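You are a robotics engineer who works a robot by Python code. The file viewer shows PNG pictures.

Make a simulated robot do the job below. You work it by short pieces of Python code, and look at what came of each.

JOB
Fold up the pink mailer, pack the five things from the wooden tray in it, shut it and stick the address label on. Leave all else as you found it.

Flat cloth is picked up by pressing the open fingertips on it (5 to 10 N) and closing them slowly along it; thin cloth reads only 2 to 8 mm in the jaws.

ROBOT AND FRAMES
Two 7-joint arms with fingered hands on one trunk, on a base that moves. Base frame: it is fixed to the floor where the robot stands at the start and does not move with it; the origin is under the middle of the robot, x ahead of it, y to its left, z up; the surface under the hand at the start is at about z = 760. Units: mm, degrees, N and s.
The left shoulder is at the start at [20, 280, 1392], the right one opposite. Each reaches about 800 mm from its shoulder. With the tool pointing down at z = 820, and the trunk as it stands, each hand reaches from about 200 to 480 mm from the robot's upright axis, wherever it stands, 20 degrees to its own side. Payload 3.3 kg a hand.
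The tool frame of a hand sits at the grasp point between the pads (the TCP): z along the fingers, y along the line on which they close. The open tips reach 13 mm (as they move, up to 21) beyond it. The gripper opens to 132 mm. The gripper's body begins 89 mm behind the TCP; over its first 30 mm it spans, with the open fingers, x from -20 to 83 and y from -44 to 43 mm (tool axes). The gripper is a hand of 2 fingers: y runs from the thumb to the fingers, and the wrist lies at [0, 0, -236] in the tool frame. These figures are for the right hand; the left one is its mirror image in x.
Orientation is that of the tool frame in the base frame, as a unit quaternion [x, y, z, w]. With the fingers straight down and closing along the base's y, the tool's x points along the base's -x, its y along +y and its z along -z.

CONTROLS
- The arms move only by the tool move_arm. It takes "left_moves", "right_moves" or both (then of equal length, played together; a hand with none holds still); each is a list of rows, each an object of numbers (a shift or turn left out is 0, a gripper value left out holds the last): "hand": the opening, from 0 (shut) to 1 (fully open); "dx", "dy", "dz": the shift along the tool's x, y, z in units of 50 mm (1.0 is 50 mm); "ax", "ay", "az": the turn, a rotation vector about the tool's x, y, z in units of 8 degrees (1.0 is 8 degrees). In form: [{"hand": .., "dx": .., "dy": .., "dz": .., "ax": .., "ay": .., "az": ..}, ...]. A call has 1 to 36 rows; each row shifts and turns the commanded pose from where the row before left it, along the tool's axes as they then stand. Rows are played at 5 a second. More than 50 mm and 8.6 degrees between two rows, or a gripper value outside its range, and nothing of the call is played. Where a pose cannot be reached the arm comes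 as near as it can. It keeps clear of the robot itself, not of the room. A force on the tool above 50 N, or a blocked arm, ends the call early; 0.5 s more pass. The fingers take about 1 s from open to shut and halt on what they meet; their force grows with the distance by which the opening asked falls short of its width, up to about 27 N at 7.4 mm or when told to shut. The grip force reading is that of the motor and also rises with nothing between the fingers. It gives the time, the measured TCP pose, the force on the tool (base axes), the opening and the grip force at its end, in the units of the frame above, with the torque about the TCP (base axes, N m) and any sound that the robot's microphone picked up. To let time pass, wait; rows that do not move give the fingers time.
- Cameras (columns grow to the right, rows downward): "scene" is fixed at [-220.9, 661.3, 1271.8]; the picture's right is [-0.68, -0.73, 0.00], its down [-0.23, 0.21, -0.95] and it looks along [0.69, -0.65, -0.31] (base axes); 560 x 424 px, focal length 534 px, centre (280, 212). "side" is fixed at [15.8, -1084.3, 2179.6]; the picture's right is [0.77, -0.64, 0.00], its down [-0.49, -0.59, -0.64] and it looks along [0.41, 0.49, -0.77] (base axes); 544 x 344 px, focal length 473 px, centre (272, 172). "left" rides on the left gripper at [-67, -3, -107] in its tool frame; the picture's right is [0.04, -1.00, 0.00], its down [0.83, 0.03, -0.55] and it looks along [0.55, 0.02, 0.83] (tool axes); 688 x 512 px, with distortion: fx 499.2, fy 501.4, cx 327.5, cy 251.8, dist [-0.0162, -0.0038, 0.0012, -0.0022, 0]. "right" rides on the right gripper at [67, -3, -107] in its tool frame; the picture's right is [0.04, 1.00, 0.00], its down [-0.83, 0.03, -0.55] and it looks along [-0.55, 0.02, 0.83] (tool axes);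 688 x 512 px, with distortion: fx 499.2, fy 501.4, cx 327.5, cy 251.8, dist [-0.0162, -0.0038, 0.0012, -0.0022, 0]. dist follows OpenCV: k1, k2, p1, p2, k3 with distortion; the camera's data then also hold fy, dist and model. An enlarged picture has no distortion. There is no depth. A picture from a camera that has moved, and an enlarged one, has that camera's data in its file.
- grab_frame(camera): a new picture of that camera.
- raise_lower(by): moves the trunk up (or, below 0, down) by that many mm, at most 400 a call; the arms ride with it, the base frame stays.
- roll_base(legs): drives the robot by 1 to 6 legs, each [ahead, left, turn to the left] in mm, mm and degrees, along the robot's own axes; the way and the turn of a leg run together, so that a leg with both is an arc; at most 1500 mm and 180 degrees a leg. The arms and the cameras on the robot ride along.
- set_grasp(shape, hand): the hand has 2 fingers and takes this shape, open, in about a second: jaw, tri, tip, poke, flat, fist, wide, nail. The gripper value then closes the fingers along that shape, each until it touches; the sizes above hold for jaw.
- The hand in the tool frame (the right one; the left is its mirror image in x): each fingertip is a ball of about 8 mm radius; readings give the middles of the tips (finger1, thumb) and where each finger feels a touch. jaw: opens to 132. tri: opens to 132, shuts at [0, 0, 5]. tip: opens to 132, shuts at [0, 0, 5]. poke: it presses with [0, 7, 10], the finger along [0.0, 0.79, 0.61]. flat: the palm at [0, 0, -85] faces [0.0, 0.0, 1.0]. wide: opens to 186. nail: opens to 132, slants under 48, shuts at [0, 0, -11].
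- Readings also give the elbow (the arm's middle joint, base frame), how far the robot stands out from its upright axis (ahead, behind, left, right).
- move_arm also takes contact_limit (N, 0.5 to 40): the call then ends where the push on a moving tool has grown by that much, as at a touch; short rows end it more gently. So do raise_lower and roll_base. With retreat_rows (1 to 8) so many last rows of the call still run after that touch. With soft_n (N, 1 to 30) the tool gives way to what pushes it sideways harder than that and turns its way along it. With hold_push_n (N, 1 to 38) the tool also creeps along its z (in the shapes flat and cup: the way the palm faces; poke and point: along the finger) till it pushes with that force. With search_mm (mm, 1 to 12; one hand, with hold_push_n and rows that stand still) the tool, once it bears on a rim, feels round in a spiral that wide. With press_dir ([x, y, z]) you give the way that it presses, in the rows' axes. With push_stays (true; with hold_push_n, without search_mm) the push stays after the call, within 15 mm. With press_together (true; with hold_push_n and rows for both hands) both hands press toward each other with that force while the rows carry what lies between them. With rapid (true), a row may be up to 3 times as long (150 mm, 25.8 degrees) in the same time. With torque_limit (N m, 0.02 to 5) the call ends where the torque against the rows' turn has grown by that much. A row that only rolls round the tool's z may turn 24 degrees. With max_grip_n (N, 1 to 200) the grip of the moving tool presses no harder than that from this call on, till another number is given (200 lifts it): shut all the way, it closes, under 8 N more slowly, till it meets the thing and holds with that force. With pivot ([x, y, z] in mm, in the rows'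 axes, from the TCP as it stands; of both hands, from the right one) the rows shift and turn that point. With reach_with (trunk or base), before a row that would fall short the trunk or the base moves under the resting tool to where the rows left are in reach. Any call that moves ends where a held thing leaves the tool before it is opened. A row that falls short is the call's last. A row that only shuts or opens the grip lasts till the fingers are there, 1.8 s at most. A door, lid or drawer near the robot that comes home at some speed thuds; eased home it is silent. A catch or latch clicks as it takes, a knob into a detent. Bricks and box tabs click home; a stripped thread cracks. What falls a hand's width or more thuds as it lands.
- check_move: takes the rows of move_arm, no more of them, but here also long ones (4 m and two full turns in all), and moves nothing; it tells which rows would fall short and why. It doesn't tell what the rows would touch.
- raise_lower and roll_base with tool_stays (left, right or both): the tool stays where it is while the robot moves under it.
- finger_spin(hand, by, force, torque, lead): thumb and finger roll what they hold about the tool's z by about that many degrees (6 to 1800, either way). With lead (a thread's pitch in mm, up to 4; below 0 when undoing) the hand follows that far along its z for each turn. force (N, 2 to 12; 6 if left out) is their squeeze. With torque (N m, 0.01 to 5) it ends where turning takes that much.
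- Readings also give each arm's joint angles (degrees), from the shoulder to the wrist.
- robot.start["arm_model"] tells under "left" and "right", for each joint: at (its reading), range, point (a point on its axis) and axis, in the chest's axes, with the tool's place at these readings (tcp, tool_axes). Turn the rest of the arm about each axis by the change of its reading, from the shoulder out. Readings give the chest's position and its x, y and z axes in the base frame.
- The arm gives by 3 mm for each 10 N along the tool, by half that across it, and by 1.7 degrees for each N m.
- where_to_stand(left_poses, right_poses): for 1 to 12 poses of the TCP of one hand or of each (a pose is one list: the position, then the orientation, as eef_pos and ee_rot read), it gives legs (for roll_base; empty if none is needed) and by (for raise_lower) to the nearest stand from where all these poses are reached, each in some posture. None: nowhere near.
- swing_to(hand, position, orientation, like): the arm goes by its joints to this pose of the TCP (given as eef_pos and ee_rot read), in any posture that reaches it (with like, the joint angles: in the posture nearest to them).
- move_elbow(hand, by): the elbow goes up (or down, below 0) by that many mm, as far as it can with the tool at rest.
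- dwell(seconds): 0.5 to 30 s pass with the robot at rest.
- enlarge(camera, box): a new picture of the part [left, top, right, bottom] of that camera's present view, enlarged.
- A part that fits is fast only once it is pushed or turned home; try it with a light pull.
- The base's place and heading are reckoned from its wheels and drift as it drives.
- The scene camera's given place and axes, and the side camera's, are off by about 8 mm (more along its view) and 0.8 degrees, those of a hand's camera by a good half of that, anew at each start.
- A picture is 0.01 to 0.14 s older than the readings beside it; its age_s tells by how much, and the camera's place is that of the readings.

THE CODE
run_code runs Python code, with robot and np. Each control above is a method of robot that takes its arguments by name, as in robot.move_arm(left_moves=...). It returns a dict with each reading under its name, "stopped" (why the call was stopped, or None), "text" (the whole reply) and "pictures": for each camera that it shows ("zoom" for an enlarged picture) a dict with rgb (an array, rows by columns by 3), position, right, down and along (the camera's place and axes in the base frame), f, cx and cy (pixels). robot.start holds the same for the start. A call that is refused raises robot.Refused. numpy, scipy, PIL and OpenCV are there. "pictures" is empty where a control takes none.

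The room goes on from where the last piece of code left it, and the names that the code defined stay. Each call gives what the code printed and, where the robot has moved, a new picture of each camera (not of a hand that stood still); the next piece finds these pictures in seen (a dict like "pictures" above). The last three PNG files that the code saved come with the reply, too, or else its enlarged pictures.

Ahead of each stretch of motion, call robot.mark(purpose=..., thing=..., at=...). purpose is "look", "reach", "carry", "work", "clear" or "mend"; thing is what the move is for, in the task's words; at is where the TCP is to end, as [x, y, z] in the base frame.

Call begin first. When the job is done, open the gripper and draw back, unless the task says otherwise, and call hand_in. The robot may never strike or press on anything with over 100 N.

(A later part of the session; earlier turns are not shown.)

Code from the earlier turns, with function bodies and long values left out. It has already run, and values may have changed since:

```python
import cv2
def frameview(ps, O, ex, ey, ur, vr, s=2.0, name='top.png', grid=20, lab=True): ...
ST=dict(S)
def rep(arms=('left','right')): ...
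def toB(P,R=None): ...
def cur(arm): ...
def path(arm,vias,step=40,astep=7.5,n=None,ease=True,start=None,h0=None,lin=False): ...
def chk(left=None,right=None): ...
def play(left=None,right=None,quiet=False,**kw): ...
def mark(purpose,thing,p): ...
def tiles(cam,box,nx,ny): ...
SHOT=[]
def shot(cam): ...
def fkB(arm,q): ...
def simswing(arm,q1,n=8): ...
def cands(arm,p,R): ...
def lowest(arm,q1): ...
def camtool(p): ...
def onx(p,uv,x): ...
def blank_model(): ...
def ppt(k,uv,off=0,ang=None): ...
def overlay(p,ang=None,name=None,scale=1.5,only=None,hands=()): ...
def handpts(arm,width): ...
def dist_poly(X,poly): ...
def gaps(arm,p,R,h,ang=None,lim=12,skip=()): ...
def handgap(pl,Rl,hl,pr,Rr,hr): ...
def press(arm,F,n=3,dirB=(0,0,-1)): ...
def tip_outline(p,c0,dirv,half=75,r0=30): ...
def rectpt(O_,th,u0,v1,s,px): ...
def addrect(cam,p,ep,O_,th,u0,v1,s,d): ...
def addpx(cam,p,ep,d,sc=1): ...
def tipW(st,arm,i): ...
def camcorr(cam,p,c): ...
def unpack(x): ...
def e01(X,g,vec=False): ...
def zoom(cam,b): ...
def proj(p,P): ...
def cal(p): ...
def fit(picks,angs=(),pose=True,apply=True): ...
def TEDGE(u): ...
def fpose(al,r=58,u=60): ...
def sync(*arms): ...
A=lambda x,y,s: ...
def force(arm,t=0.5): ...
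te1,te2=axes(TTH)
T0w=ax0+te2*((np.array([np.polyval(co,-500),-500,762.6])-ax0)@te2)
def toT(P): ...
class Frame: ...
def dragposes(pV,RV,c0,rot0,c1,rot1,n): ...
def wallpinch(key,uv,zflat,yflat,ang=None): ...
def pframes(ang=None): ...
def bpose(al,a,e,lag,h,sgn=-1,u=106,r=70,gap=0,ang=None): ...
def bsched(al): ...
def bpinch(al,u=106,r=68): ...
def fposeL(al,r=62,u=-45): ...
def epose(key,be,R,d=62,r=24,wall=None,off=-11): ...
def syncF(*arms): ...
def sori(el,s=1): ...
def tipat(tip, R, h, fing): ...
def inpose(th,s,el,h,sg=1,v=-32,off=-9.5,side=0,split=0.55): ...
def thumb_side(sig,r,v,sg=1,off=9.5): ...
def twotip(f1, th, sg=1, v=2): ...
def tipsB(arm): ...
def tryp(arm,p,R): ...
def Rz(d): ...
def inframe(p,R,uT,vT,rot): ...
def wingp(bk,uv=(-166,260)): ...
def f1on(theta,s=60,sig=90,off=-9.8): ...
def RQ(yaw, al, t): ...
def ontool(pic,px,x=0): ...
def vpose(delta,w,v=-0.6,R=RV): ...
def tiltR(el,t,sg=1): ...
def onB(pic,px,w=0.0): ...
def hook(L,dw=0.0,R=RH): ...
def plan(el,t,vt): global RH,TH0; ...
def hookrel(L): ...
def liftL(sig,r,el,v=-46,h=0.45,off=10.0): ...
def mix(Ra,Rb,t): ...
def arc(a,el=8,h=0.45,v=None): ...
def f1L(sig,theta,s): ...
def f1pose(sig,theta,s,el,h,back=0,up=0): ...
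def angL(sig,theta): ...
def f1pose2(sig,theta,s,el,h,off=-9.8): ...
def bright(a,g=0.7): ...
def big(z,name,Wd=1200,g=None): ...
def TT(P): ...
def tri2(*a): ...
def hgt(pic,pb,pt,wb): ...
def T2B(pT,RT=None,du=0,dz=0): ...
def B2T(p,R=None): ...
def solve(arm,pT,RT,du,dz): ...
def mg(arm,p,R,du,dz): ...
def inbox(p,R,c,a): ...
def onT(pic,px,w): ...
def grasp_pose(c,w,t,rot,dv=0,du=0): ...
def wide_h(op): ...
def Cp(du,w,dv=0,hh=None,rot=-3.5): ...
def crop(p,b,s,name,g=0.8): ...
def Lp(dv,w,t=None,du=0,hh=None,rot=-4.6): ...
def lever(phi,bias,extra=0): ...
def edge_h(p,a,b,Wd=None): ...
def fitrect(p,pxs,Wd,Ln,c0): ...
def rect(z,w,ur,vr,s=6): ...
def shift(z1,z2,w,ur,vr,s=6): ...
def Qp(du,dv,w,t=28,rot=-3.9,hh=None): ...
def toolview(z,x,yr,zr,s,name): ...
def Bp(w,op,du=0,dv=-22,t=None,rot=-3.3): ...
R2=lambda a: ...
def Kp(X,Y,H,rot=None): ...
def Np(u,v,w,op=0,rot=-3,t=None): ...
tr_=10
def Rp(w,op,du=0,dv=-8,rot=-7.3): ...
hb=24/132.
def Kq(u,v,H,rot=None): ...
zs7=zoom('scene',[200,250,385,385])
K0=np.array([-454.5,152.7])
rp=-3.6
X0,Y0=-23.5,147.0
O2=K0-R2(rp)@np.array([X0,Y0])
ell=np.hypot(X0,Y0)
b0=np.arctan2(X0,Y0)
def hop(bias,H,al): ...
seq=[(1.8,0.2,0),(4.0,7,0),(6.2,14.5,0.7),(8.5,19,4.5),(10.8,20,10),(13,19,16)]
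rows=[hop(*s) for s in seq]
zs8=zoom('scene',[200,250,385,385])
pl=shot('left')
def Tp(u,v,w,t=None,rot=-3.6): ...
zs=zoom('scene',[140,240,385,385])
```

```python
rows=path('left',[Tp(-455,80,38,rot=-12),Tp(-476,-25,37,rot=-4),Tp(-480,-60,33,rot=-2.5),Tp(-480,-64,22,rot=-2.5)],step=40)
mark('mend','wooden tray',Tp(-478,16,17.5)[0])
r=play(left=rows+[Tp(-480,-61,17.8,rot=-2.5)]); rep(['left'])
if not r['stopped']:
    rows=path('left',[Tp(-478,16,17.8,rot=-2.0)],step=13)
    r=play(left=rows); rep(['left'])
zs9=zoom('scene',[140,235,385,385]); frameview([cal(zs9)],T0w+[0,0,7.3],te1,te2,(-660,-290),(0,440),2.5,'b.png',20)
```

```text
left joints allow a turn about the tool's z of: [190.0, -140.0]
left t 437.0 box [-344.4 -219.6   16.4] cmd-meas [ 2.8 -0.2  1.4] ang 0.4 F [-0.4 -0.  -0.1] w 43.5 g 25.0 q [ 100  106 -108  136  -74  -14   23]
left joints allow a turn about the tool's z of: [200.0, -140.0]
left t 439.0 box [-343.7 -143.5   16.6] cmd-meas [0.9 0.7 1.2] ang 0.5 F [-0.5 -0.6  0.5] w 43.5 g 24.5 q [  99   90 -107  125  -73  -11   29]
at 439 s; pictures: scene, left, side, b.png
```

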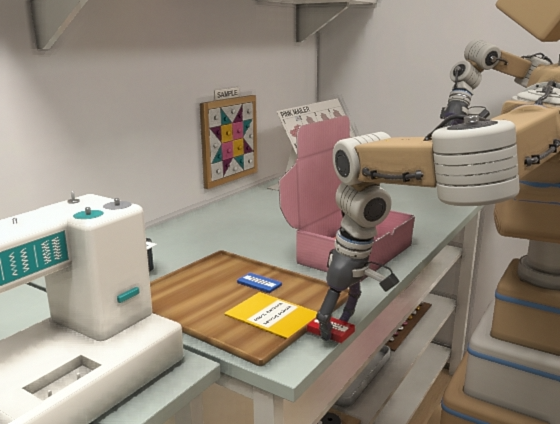

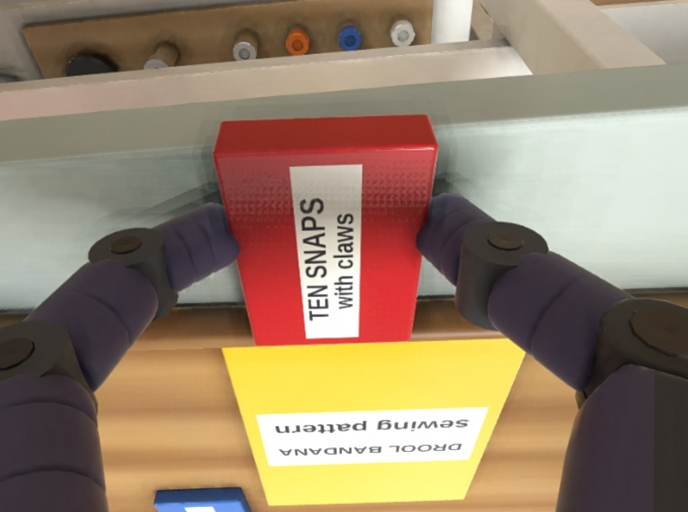

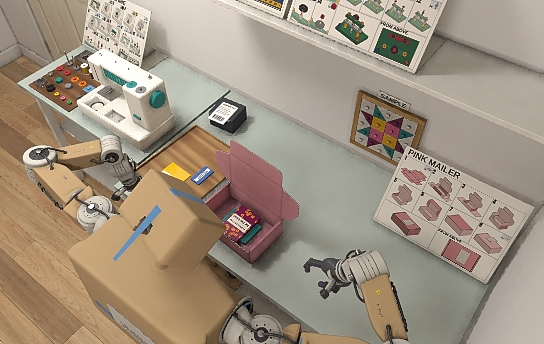

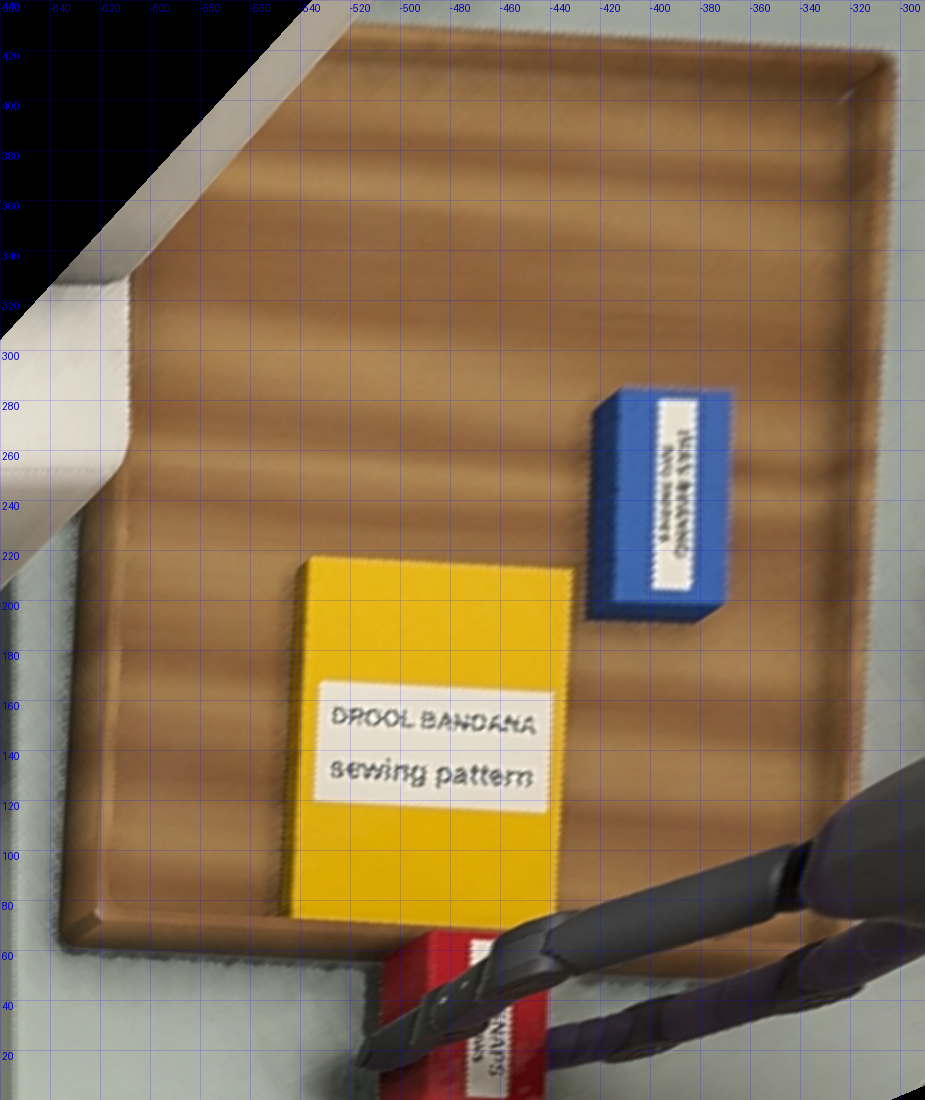

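```python
rows=path('left',[Tp(-478,12,26,rot=-2.0),Tp(-478,24,37,rot=-3),Tp(-472,130,38,rot=-11),Kq(-454,212,14,rot=-17.5),Kq(-454,221,3.5,rot=-18)],step=40)
rotB=-18.0
mark('mend','snaps (as a lifter for the sewing pattern)',Kq(-454,217,0)[0])
r=play(left=rows+[Kq(-454,219.5,0.8),Kq(-454,218,0)]); rep(['left'])
pl=shot('left'); frameview([cal(pl)],T0w+[0,0,7.3],te1,te2,(-530,-370),(170,290),6,'a.png',10)
z=zoom('scene',[215,265,275,310]); big(z,'c.png',900,g=0.8)
```

```text
left joints allow a turn about the tool's z of: [180.0, -190.0]
left t 441.2 box [-341.6   91.9   18.5] cmd-meas [-1.  -0.6 -0.3] ang 0.4 F [ 1.2 -0.  -0.3] w 43.5 g 25.2 q [  94   43 -105   53  -68   10   -7]
at 441 s; pictures: scene, left, side, a.png, c.png
```

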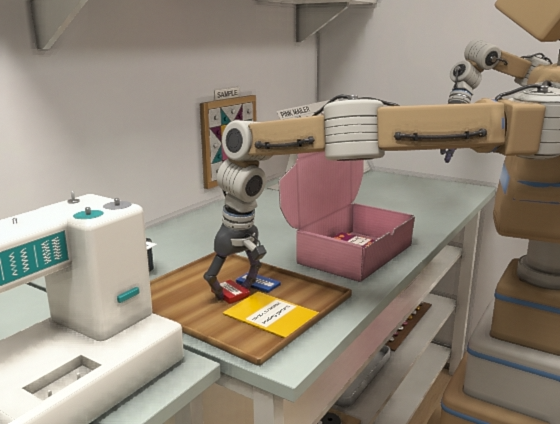

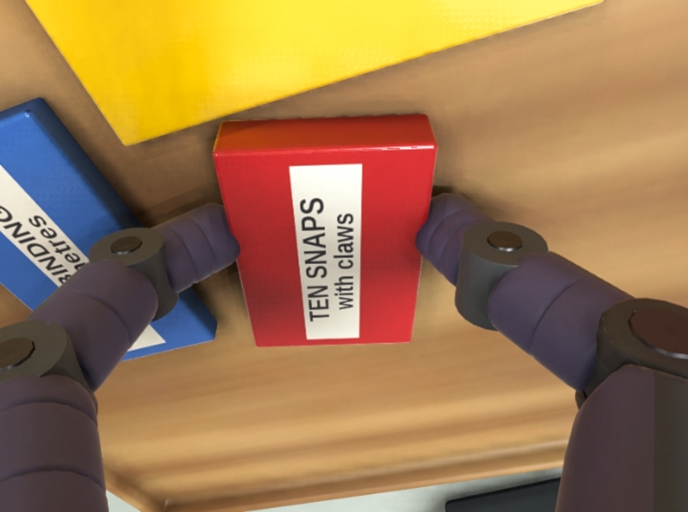

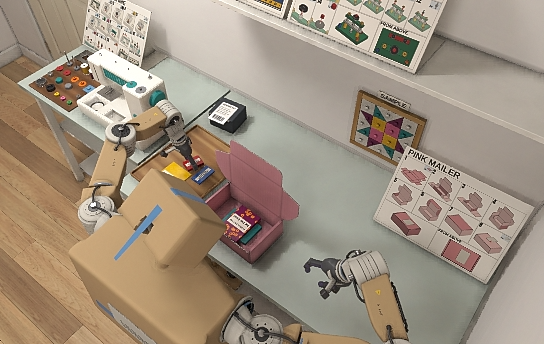

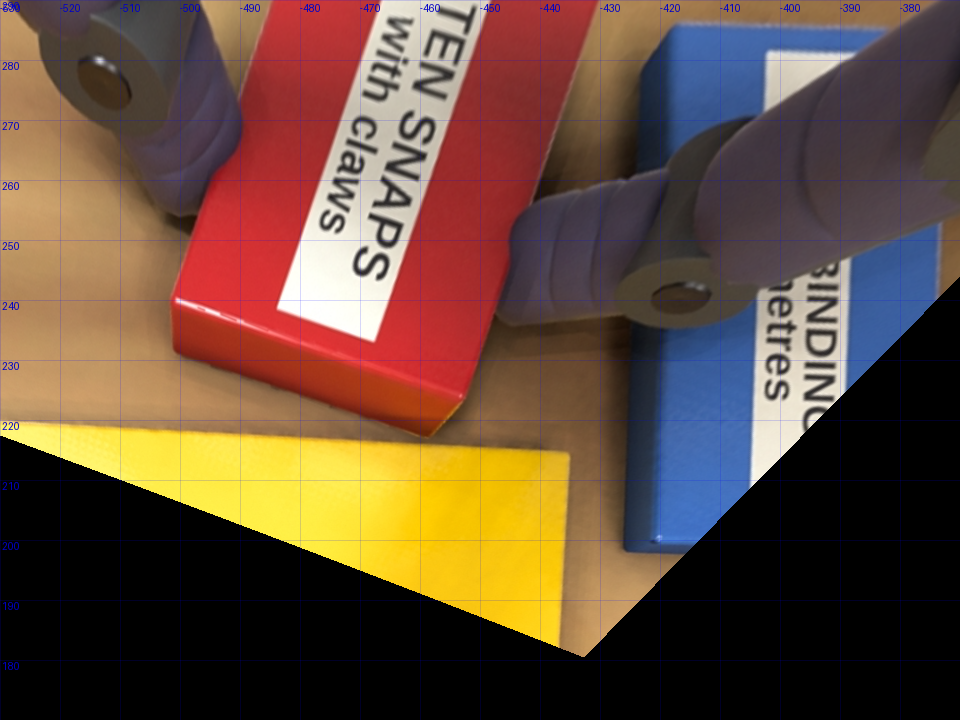

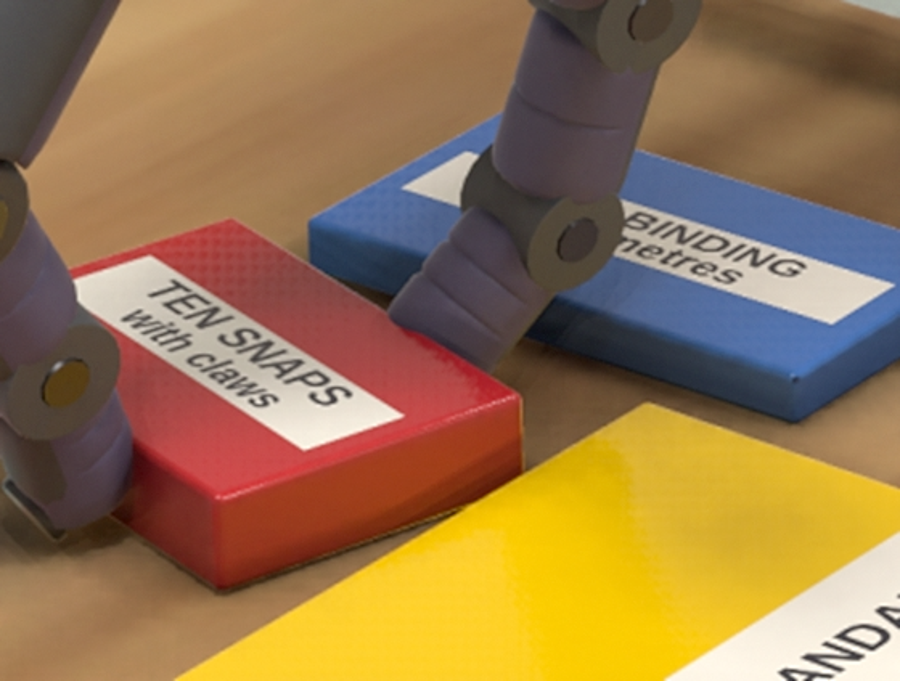

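```python
K0=np.array([-453.6,215.7]); rp=-2.8; X0,Y0=-23.5,147.0
O2=K0-R2(rp)@np.array([X0,Y0]); ell=np.hypot(X0,Y0); b0=np.arctan2(X0,Y0)
def hop(bias,H,al):
    rr=np.sqrt(ell**2-max(H,0)**2); b=b0+np.radians(al)
    k=O2+R2(rp)@np.array([rr*np.sin(b),rr*np.cos(b)-bias]); return Kq(k[0],k[1],H)
seq=[(2.5,-1.0,0),(9,-0.4,0),(15.5,7.5,0),(22,15,2.5),(28.5,17.5,9),(35,17,16.5)]
rows=[hop(*s) for s in seq]
mark('work','sewing pattern',rows[-1][0])
r=play(left=rows); rep(['left']); print(ST.get('left_touch'))
zs10=zoom('scene',[200,250,385,385]); big(zs10,'c.png',1100,g=0.9)
frameview([cal(zs10)],T0w+[0,0,7.3],te1,te2,(-660,-290),(0,300),2.5,'b.png',20)
```

```text
left joints allow a turn about the tool's z of: [190.0, -170.0]
left t 442.9 box [-301.1   52.1   35.3] cmd-meas [ 1.3  1.2 -0.1] ang 0.5 F [ 0.1 -0.   0.3] w 43.5 g 25.5 q [ 95  53 -99  80 -73   1   8]
[[-0.1, 24.3, 3.6], [-0.5, -23.3, 3.9]]
at 443 s; pictures: scene, left, side, c.png, b.png
```

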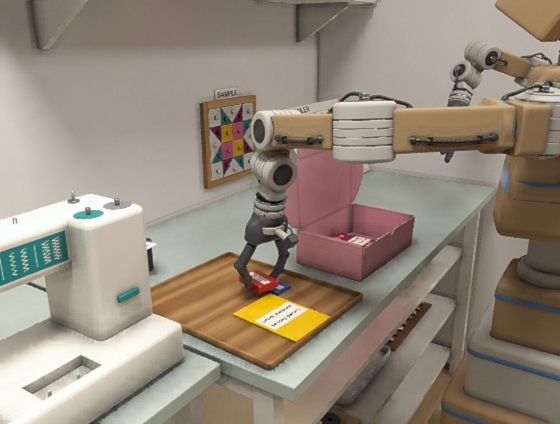

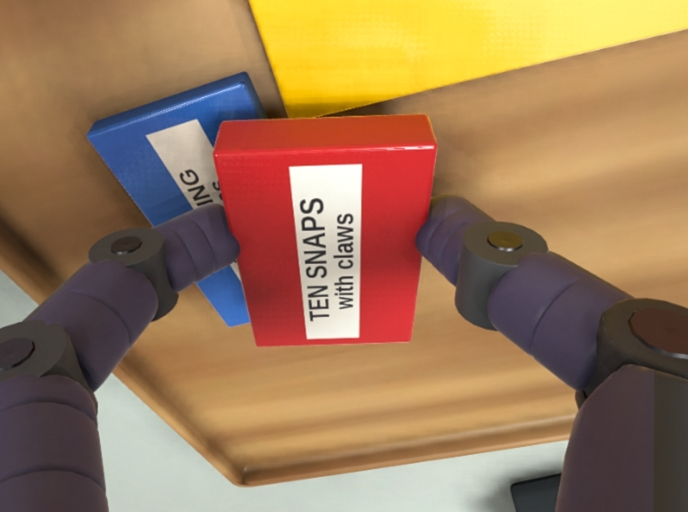

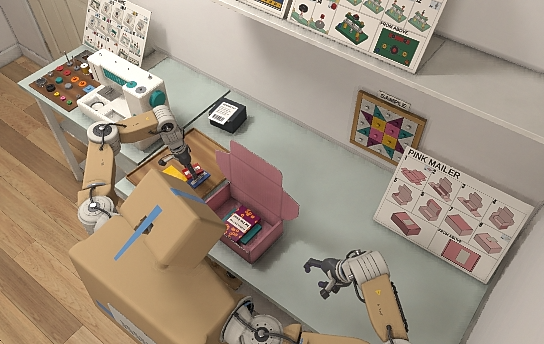

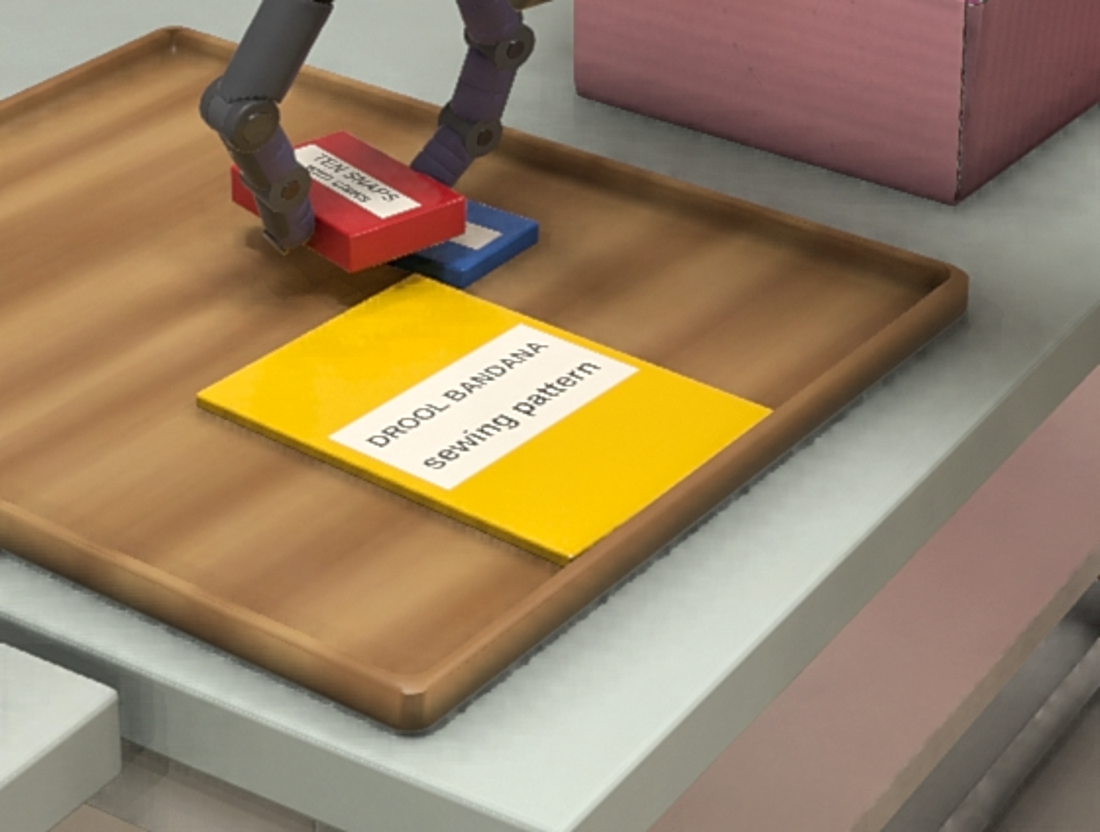

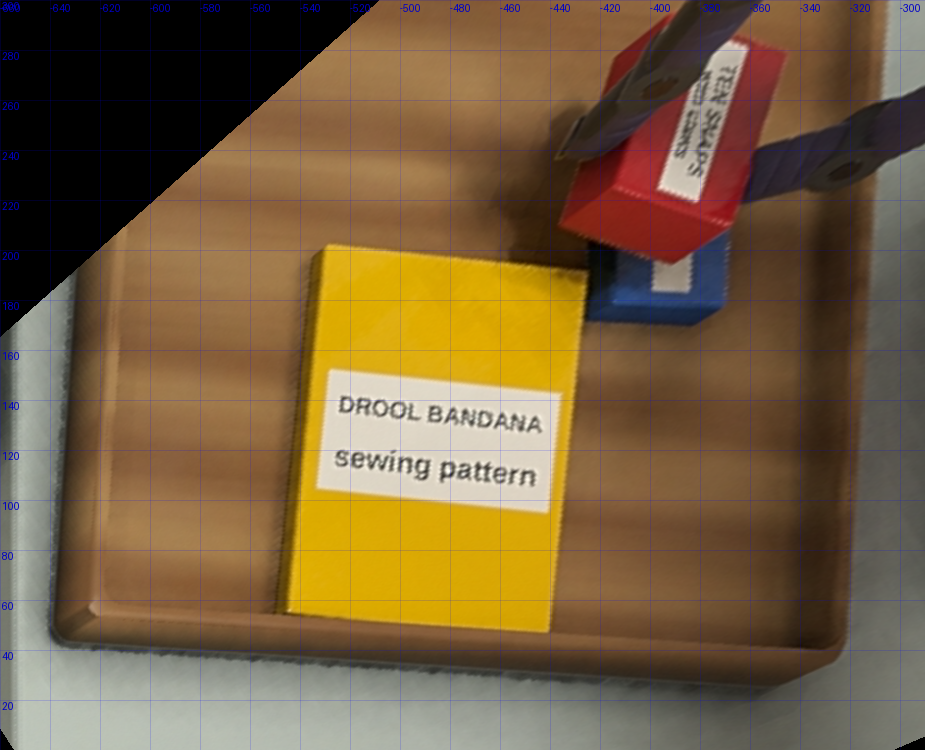

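```python
rows=path('left',[Kq(-432,196,15),Kq(-448,203,9),Kq(-448.5,202.5,2)],step=20)
mark('mend','snaps (as a lifter for the sewing pattern)',Kq(-448,199,0)[0])
r=play(left=rows+[Kq(-448.3,200.5,0),Kq(-448.3,199.5,-0.4)]); rep(['left'])
pl=shot('left'); frameview([cal(pl)],T0w+[0,0,7.3],te1,te2,(-510,-370),(160,260),7,'a.png',10)
```

```text
left joints allow a turn about the tool's z of: [190.0, -180.0]
left t 444.2 box [-336.6   72.2   18.9] cmd-meas [ 0.5  0.9 -1.1] ang 0.4 F [-0.2 -1.6  0.4] w 43.5 g 24.8 q [  93   48 -102   62  -70    6   -4]
at 444 s; pictures: scene, left, side, a.png
```

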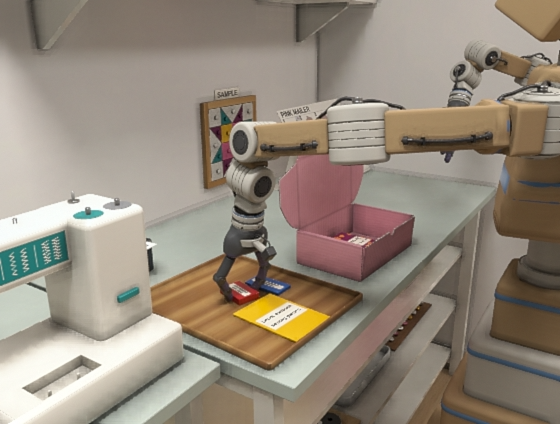

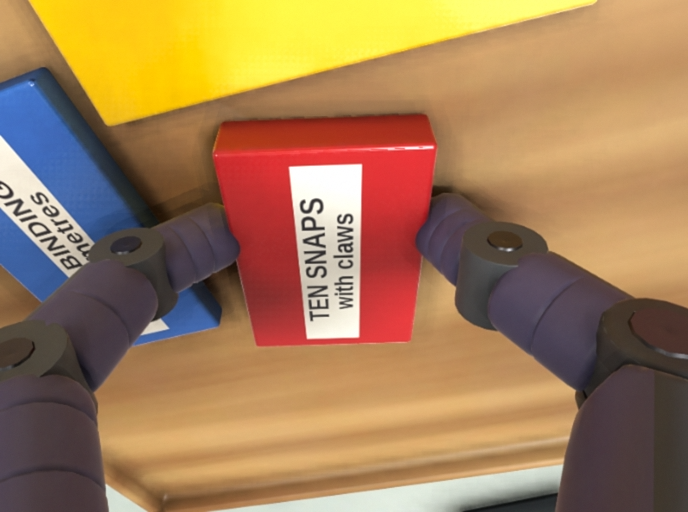

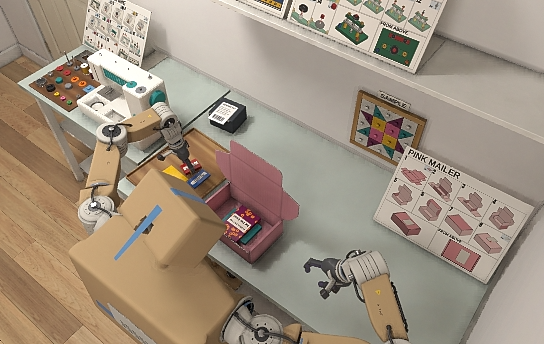

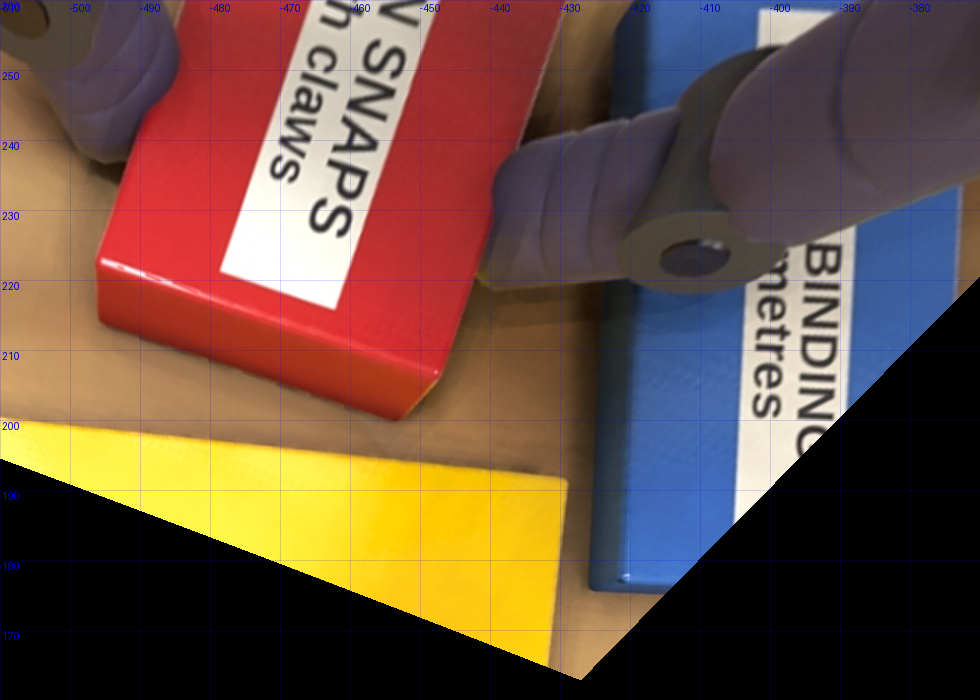

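```python
K0=np.array([-448.8,191.5]); rp=-3.2; X0,Y0=-24.5+6.5,148.0
O2=K0-R2(rp)@np.array([X0,Y0]); ell=np.hypot(X0,Y0); b0=np.arctan2(X0,Y0)
seq=[(-2.5,-1.2,0),(2.0,-1.2,0),(5.5,-0.3,0),(10,15.5,0.3),(14.5,16,13),(17,14,16.5)]
rows=[hop(*s) for s in seq]
mark('work','sewing pattern',rows[-1][0])
r=play(left=rows); rep(['left']); print(ST.get('left_touch'))
zs11=zoom('scene',[200,250,385,385]); big(zs11,'c.png',1100,g=0.9)
frameview([cal(zs11)],T0w+[0,0,7.3],te1,te2,(-660,-290),(0,300),2.5,'b.png',20)
```

```text
left joints allow a turn about the tool's z of: [190.0, -160.0]
left t 446.0 box [-292.9   47.    31.5] cmd-meas [-1.  -1.2  0.7] ang 0.4 F [ 1.1 -0.3  0.5] w 43.5 g 24.9 q [  96   53 -101   82  -72    1   11]
[[0.1, 23.9, 4.0], [0.2, -23.6, 4.8]]
at 446 s; pictures: scene, left, side, c.png, b.png
```

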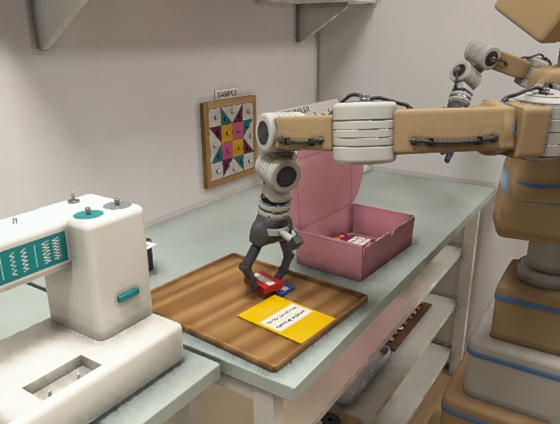

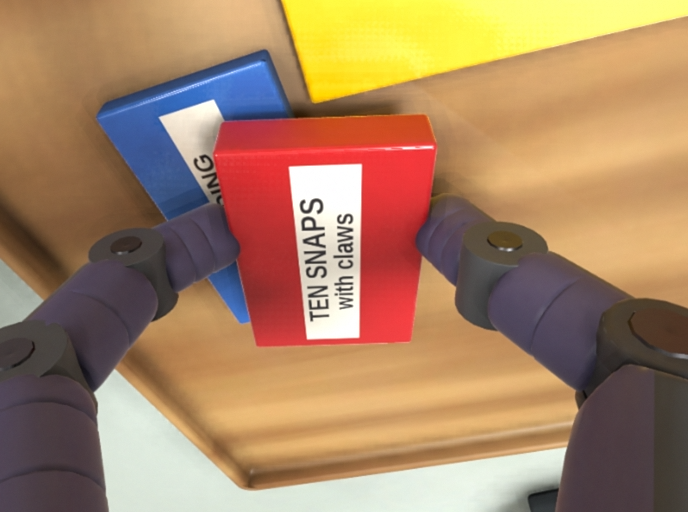

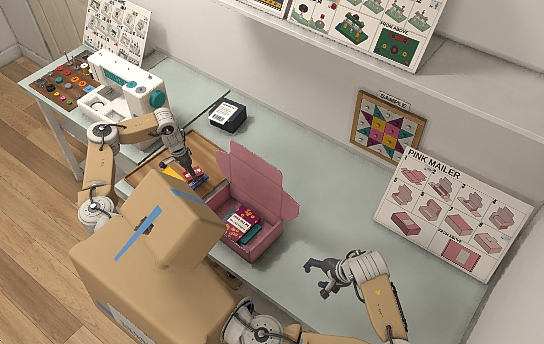

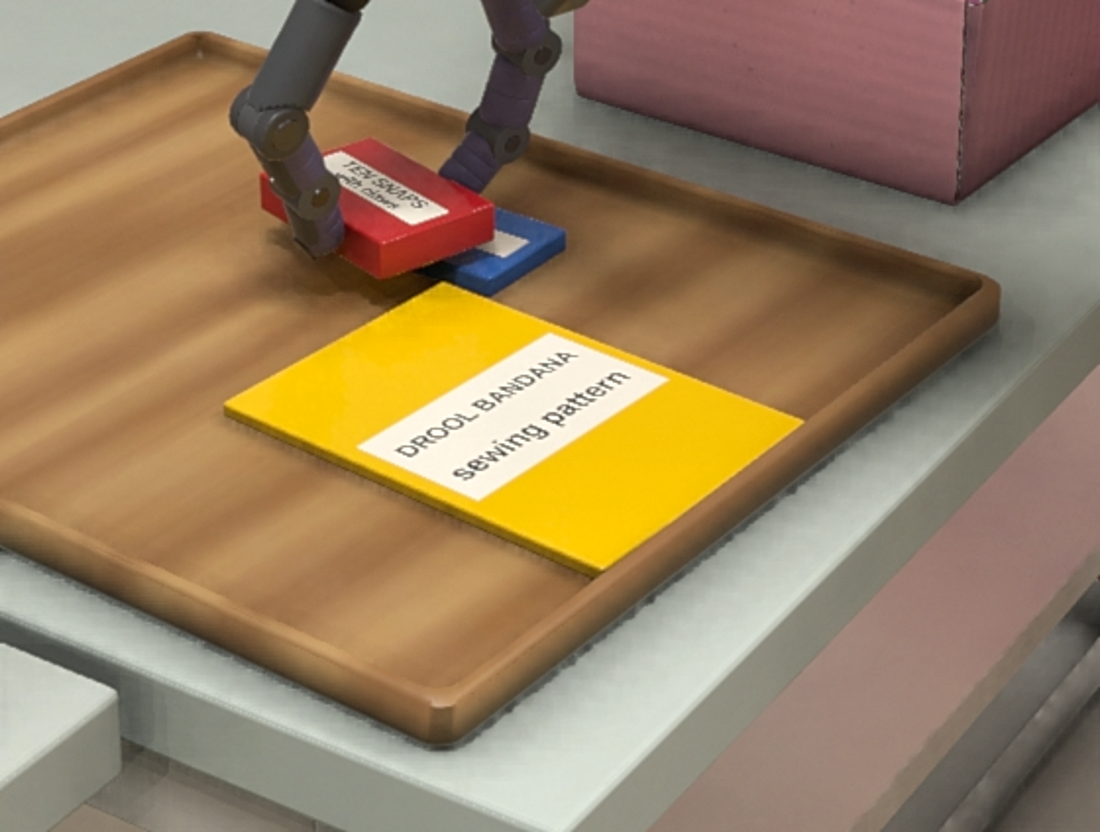

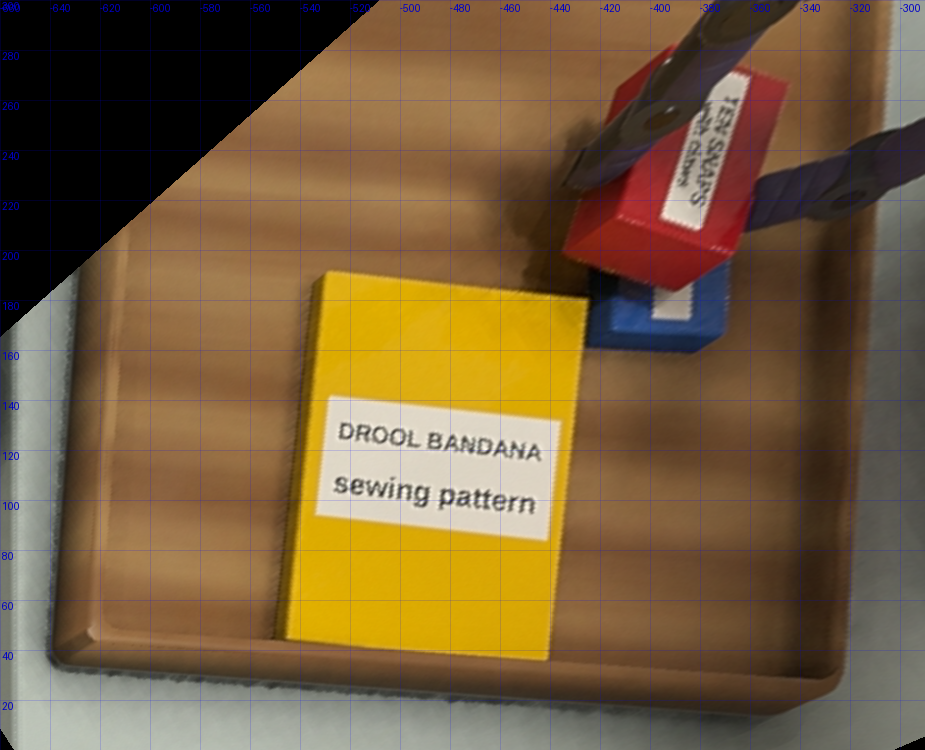

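```python
rows=path('left',[Kq(-428,186,14),Kq(-447,189,9),Kq(-448.5,188.5,2)],step=20)
mark('mend','snaps (as a lifter for the sewing pattern)',Kq(-448,184,0)[0])
r=play(left=rows+[Kq(-448.3,186,0),Kq(-448.3,184,-0.6)]); rep(['left'])
pl=shot('left'); frameview([cal(pl)],T0w+[0,0,7.3],te1,te2,(-510,-370),(150,250),7,'a.png',10)
z=zoom('scene',[230,275,290,320]); big(z,'c.png',900,g=0.8)
```

```text
left joints allow a turn about the tool's z of: [190.0, -180.0]
left t 447.5 box [-334.2   57.5   17.1] cmd-meas [-1.3  0.   0.5] ang 0.4 F [-1.  -0.4  0.6] w 43.5 g 24.5 q [  94   52 -103   70  -70    4    0]
at 447 s; pictures: scene, left, side, a.png, c.png
```

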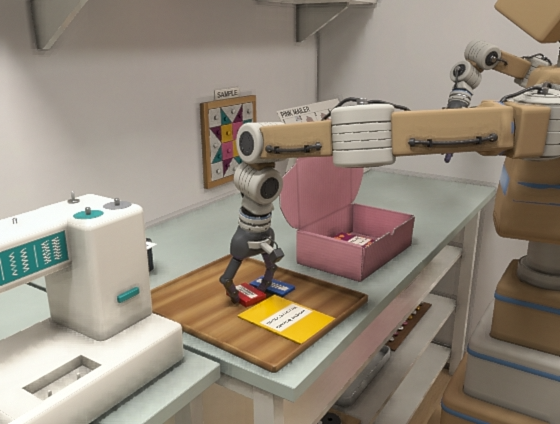

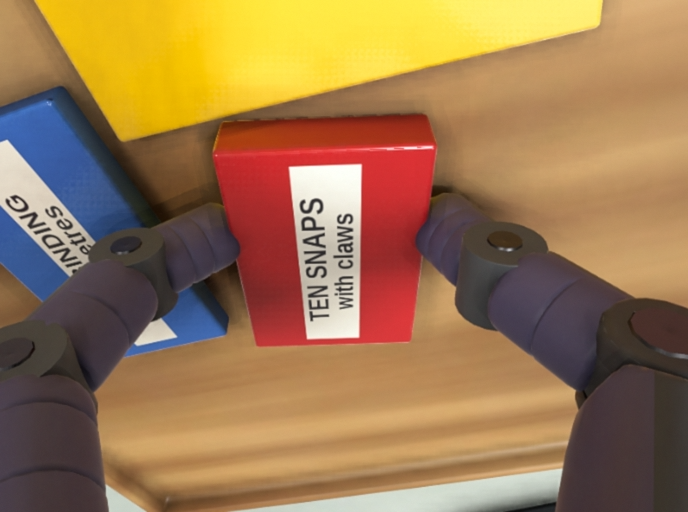

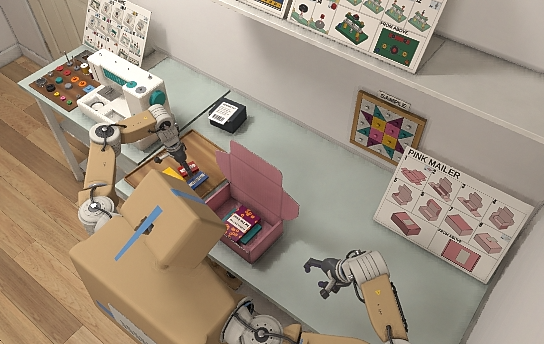

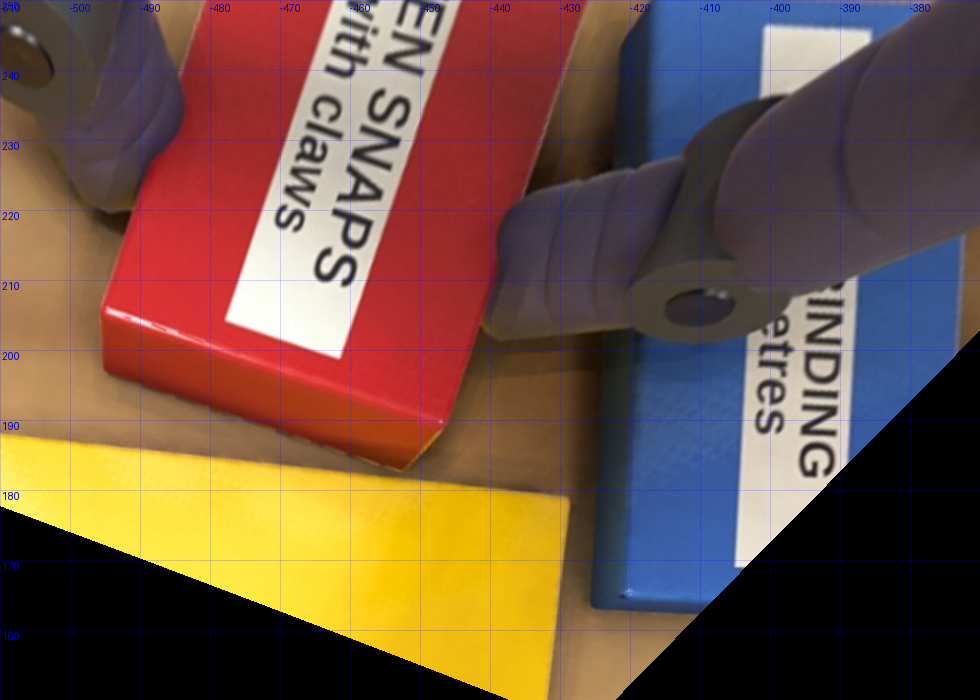

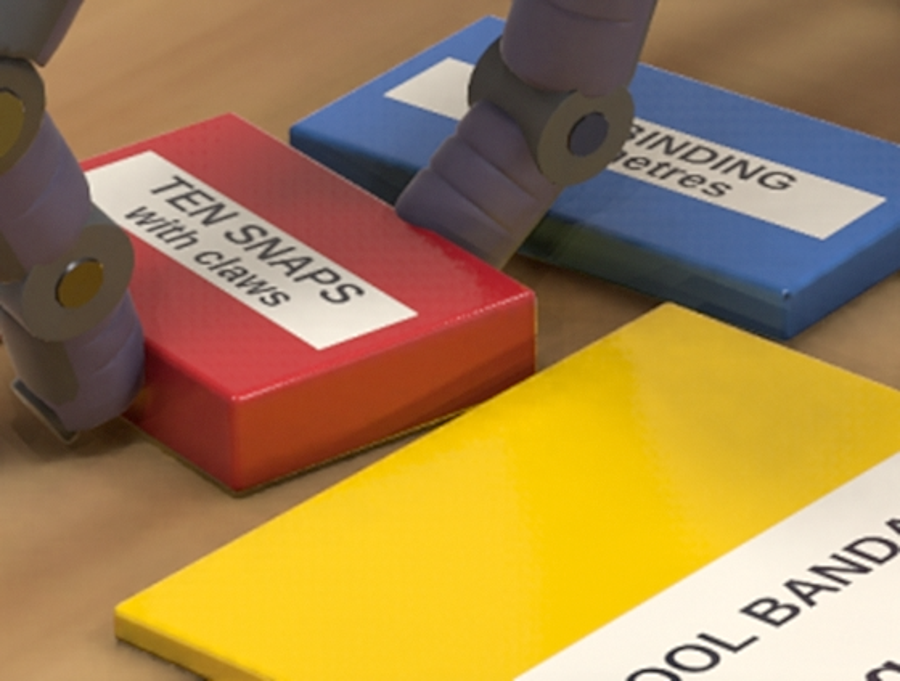

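```python
Ls=[p for p in SHOT if p['cam']=='left']
for p in Ls[-6:]: print(p['t'],np.round(toB(p['tcp'][0]),1))
def ycorners(p):
    a=p['rgb'].astype(int); m=((a[...,0]>150)&(a[...,1]>120)&(a[...,2]<0.55*a[...,1])&(a[...,1]>0.72*a[...,0])).astype(np.uint8)
    m[200:]=0
    n,l,st,_=cv2.connectedComponentsWithStats(m); k=1+np.argmax(st[1:,4]); ys,xs=np.nonzero(l==k)
    i=np.argmax(ys-0.35*xs); j=np.argmax(ys*1.0+0.8*xs)
    return (xs[i]+.5,ys[i]+1),(xs[j]+1,ys[j]+.5)
for p in Ls[-6:]:
    a,b=ycorners(p); ww=[np.linalg.norm(onT(p,a,w)-onT(p,b,w)) for w in (5,9)]
    print(p['t'],a,b,'plate top for width 104:',round(5+4*(ww[0]-104)/(ww[0]-ww[1]),2),' TCP above it',round(toB(p['tcp'][0])[2]-(5+4*(ww[0]-104)/(ww[0]-ww[1])),2))
```

```text
432.1 [-342.4   35.7   18.3]
433.0 [-339.9   26.9   17.7]
434.7 [-301.7   11.2   36.4]
441.2 [-341.6   91.9   18.5]
444.2 [-336.6   72.2   18.9]
447.5 [-334.2   57.5   17.1]
432.1 (np.float64(126.5), np.int64(137)) (np.int64(503), np.float64(0.5)) plate top for width 104: -17.35  TCP above it 35.65
433.0 (np.float64(129.5), np.int64(155)) (np.int64(600), np.float64(10.5)) plate top for width 104: 6.58  TCP above it 11.12
434.7 (np.float64(301.5), np.int64(97)) (np.int64(615), np.float64(0.5)) plate top for width 104: -39.89  TCP above it 76.29
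441.2 (np.float64(125.5), np.int64(146)) (np.int64(601), np.float64(1.5)) plate top for width 104: 5.55  TCP above it 12.95
444.2 (np.float64(107.5), np.int64(126)) (np.int64(594), np.float64(2.5)) plate top for width 104: 5.96  TCP above it 12.94
447.5 (np.float64(121.5), np.int64(141)) (np.int64(598), np.float64(25.5)) plate top for width 104: 6.31  TCP above it 10.79
at 447 s; pictures: none, as the robot has not moved
```

```python
K0=np.array([-448.3,181.1]); rp=-3.2; X0,Y0=-24+7,148.0
O2=K0-R2(rp)@np.array([X0,Y0]); ell=np.hypot(X0,Y0); b0=np.arctan2(X0,Y0)
d2a=lambda d: np.degrees(d/ell)
seq=[(1.5,-1.5,0),(6,-1.0,0),(11,12,d2a(3.0)),(16,12.4,d2a(10)),(21,12.4,d2a(17)),(25.5,11.5,d2a(24))]
rows=[hop(*s) for s in seq]
mark('work','sewing pattern',rows[-1][0])
r=play(left=rows); rep(['left']); print(ST.get('left_touch'))
zs12=zoom('scene',[200,250,385,385]); big(zs12,'c.png',1100,g=0.9)
frameview([cal(zs12)],T0w+[0,0,7.3],te1,te2,(-660,-290),(-20,280),2.5,'b.png',20)
```

```text
left joints allow a turn about the tool's z of: [190.0, -170.0]
left t 449.0 box [-312.8   29.5   30. ] cmd-meas [ 1.  -0.3 -0.3] ang 0.4 F [0.8 1.  0.6] w 43.5 g 24.9 q [  95   58 -100   85  -73    0    9]
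[[-0.2, 23.9, 3.2], [-0.1, -24.2, 3.5]]
at 449 s; pictures: scene, left, side, c.png, b.png
```

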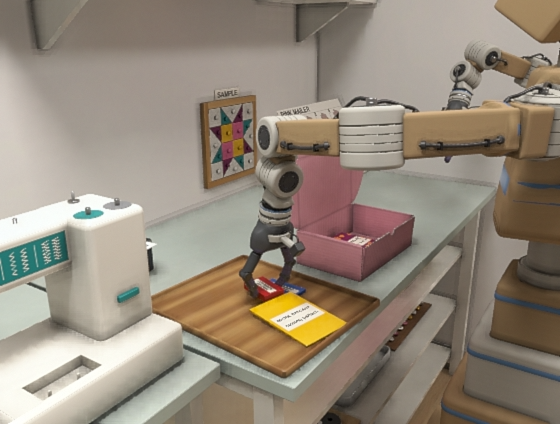

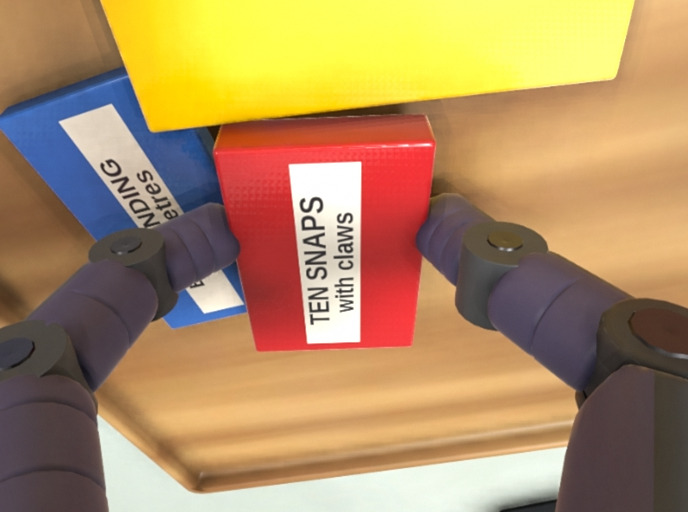

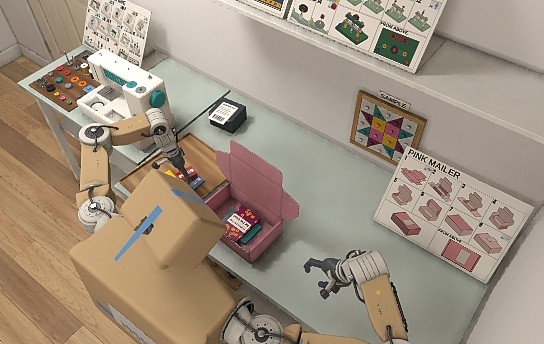

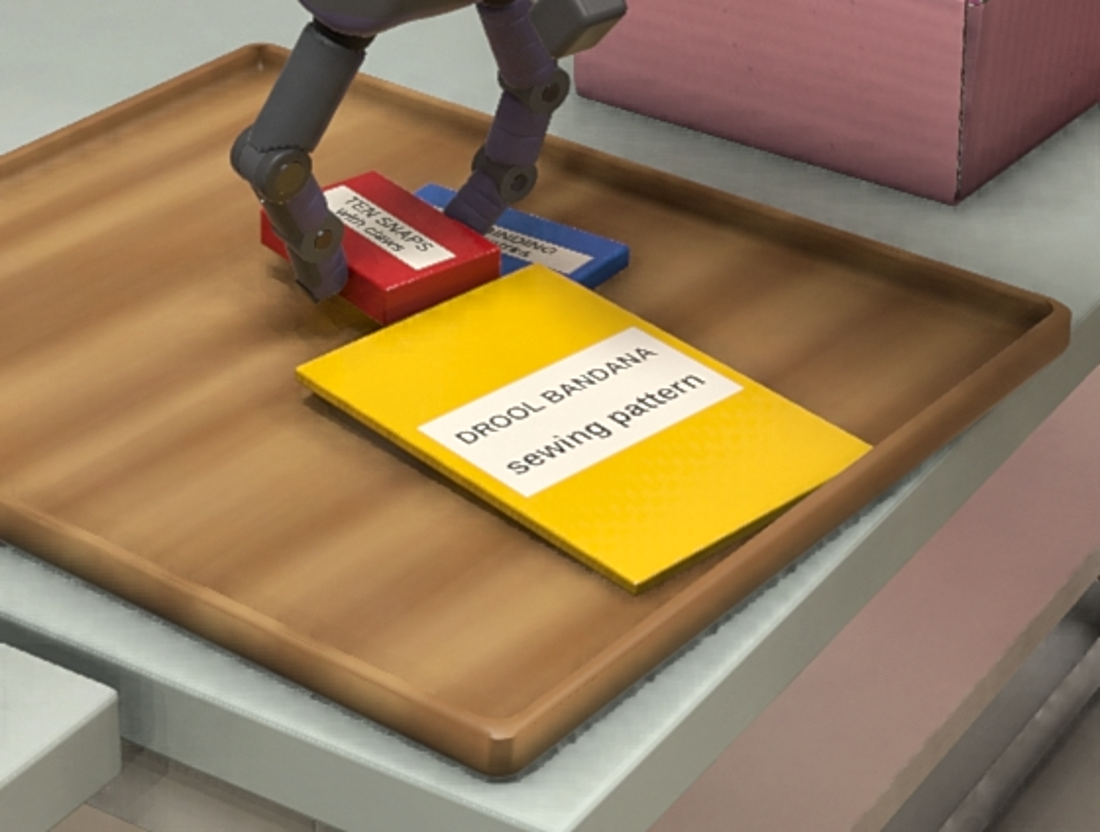

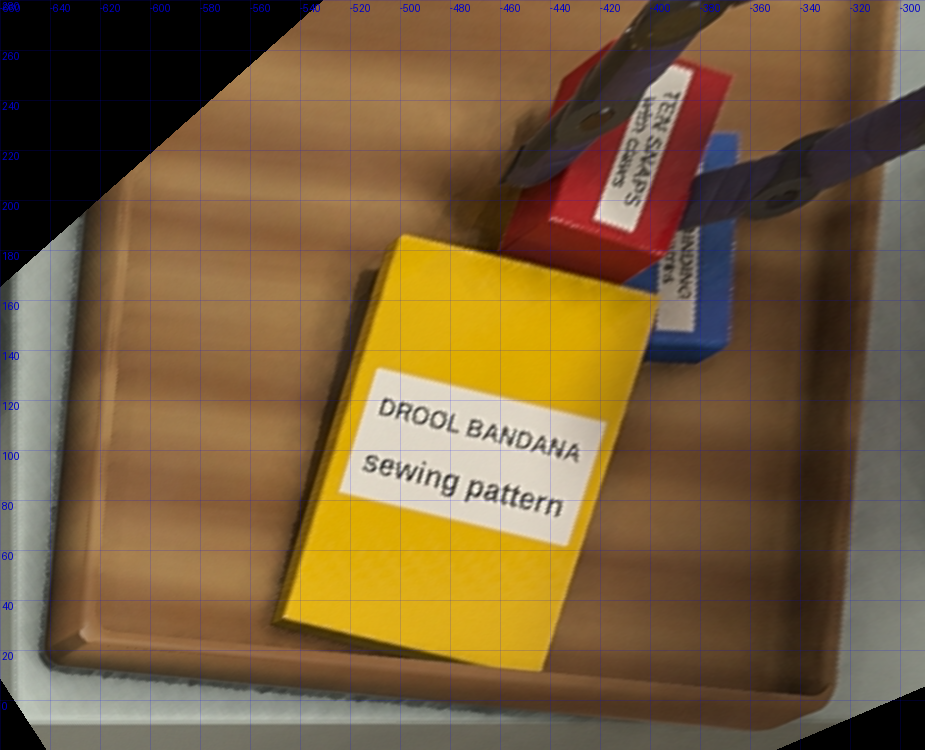

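```python
pl=shot('left')
a,b=(150,132),(616,79)
for w in (12,14,16,18): print(w,onT(pl,a,w),onT(pl,b,w),round(np.linalg.norm(onT(pl,a,w)-onT(pl,b,w)),1))
frameview([cal(pl)],T0w+[0,0,12],te1,te2,(-470,-350),(110,210),8,'a.png',10)
z=zoom('scene',[255,275,315,320]); big(z,'c.png',900,g=0.8)
```

```text
12 [-411.8  153.5   12. ] [-516.2  179.2   12. ] 107.5
14 [-413.   152.7   14. ] [-515.4  177.9   14. ] 105.5
16 [-414.1  151.9   16. ] [-514.5  176.6   16. ] 103.4
18 [-415.2  151.1   18. ] [-513.7  175.3   18. ] 101.4
at 449 s; pictures: a.png, c.png
```

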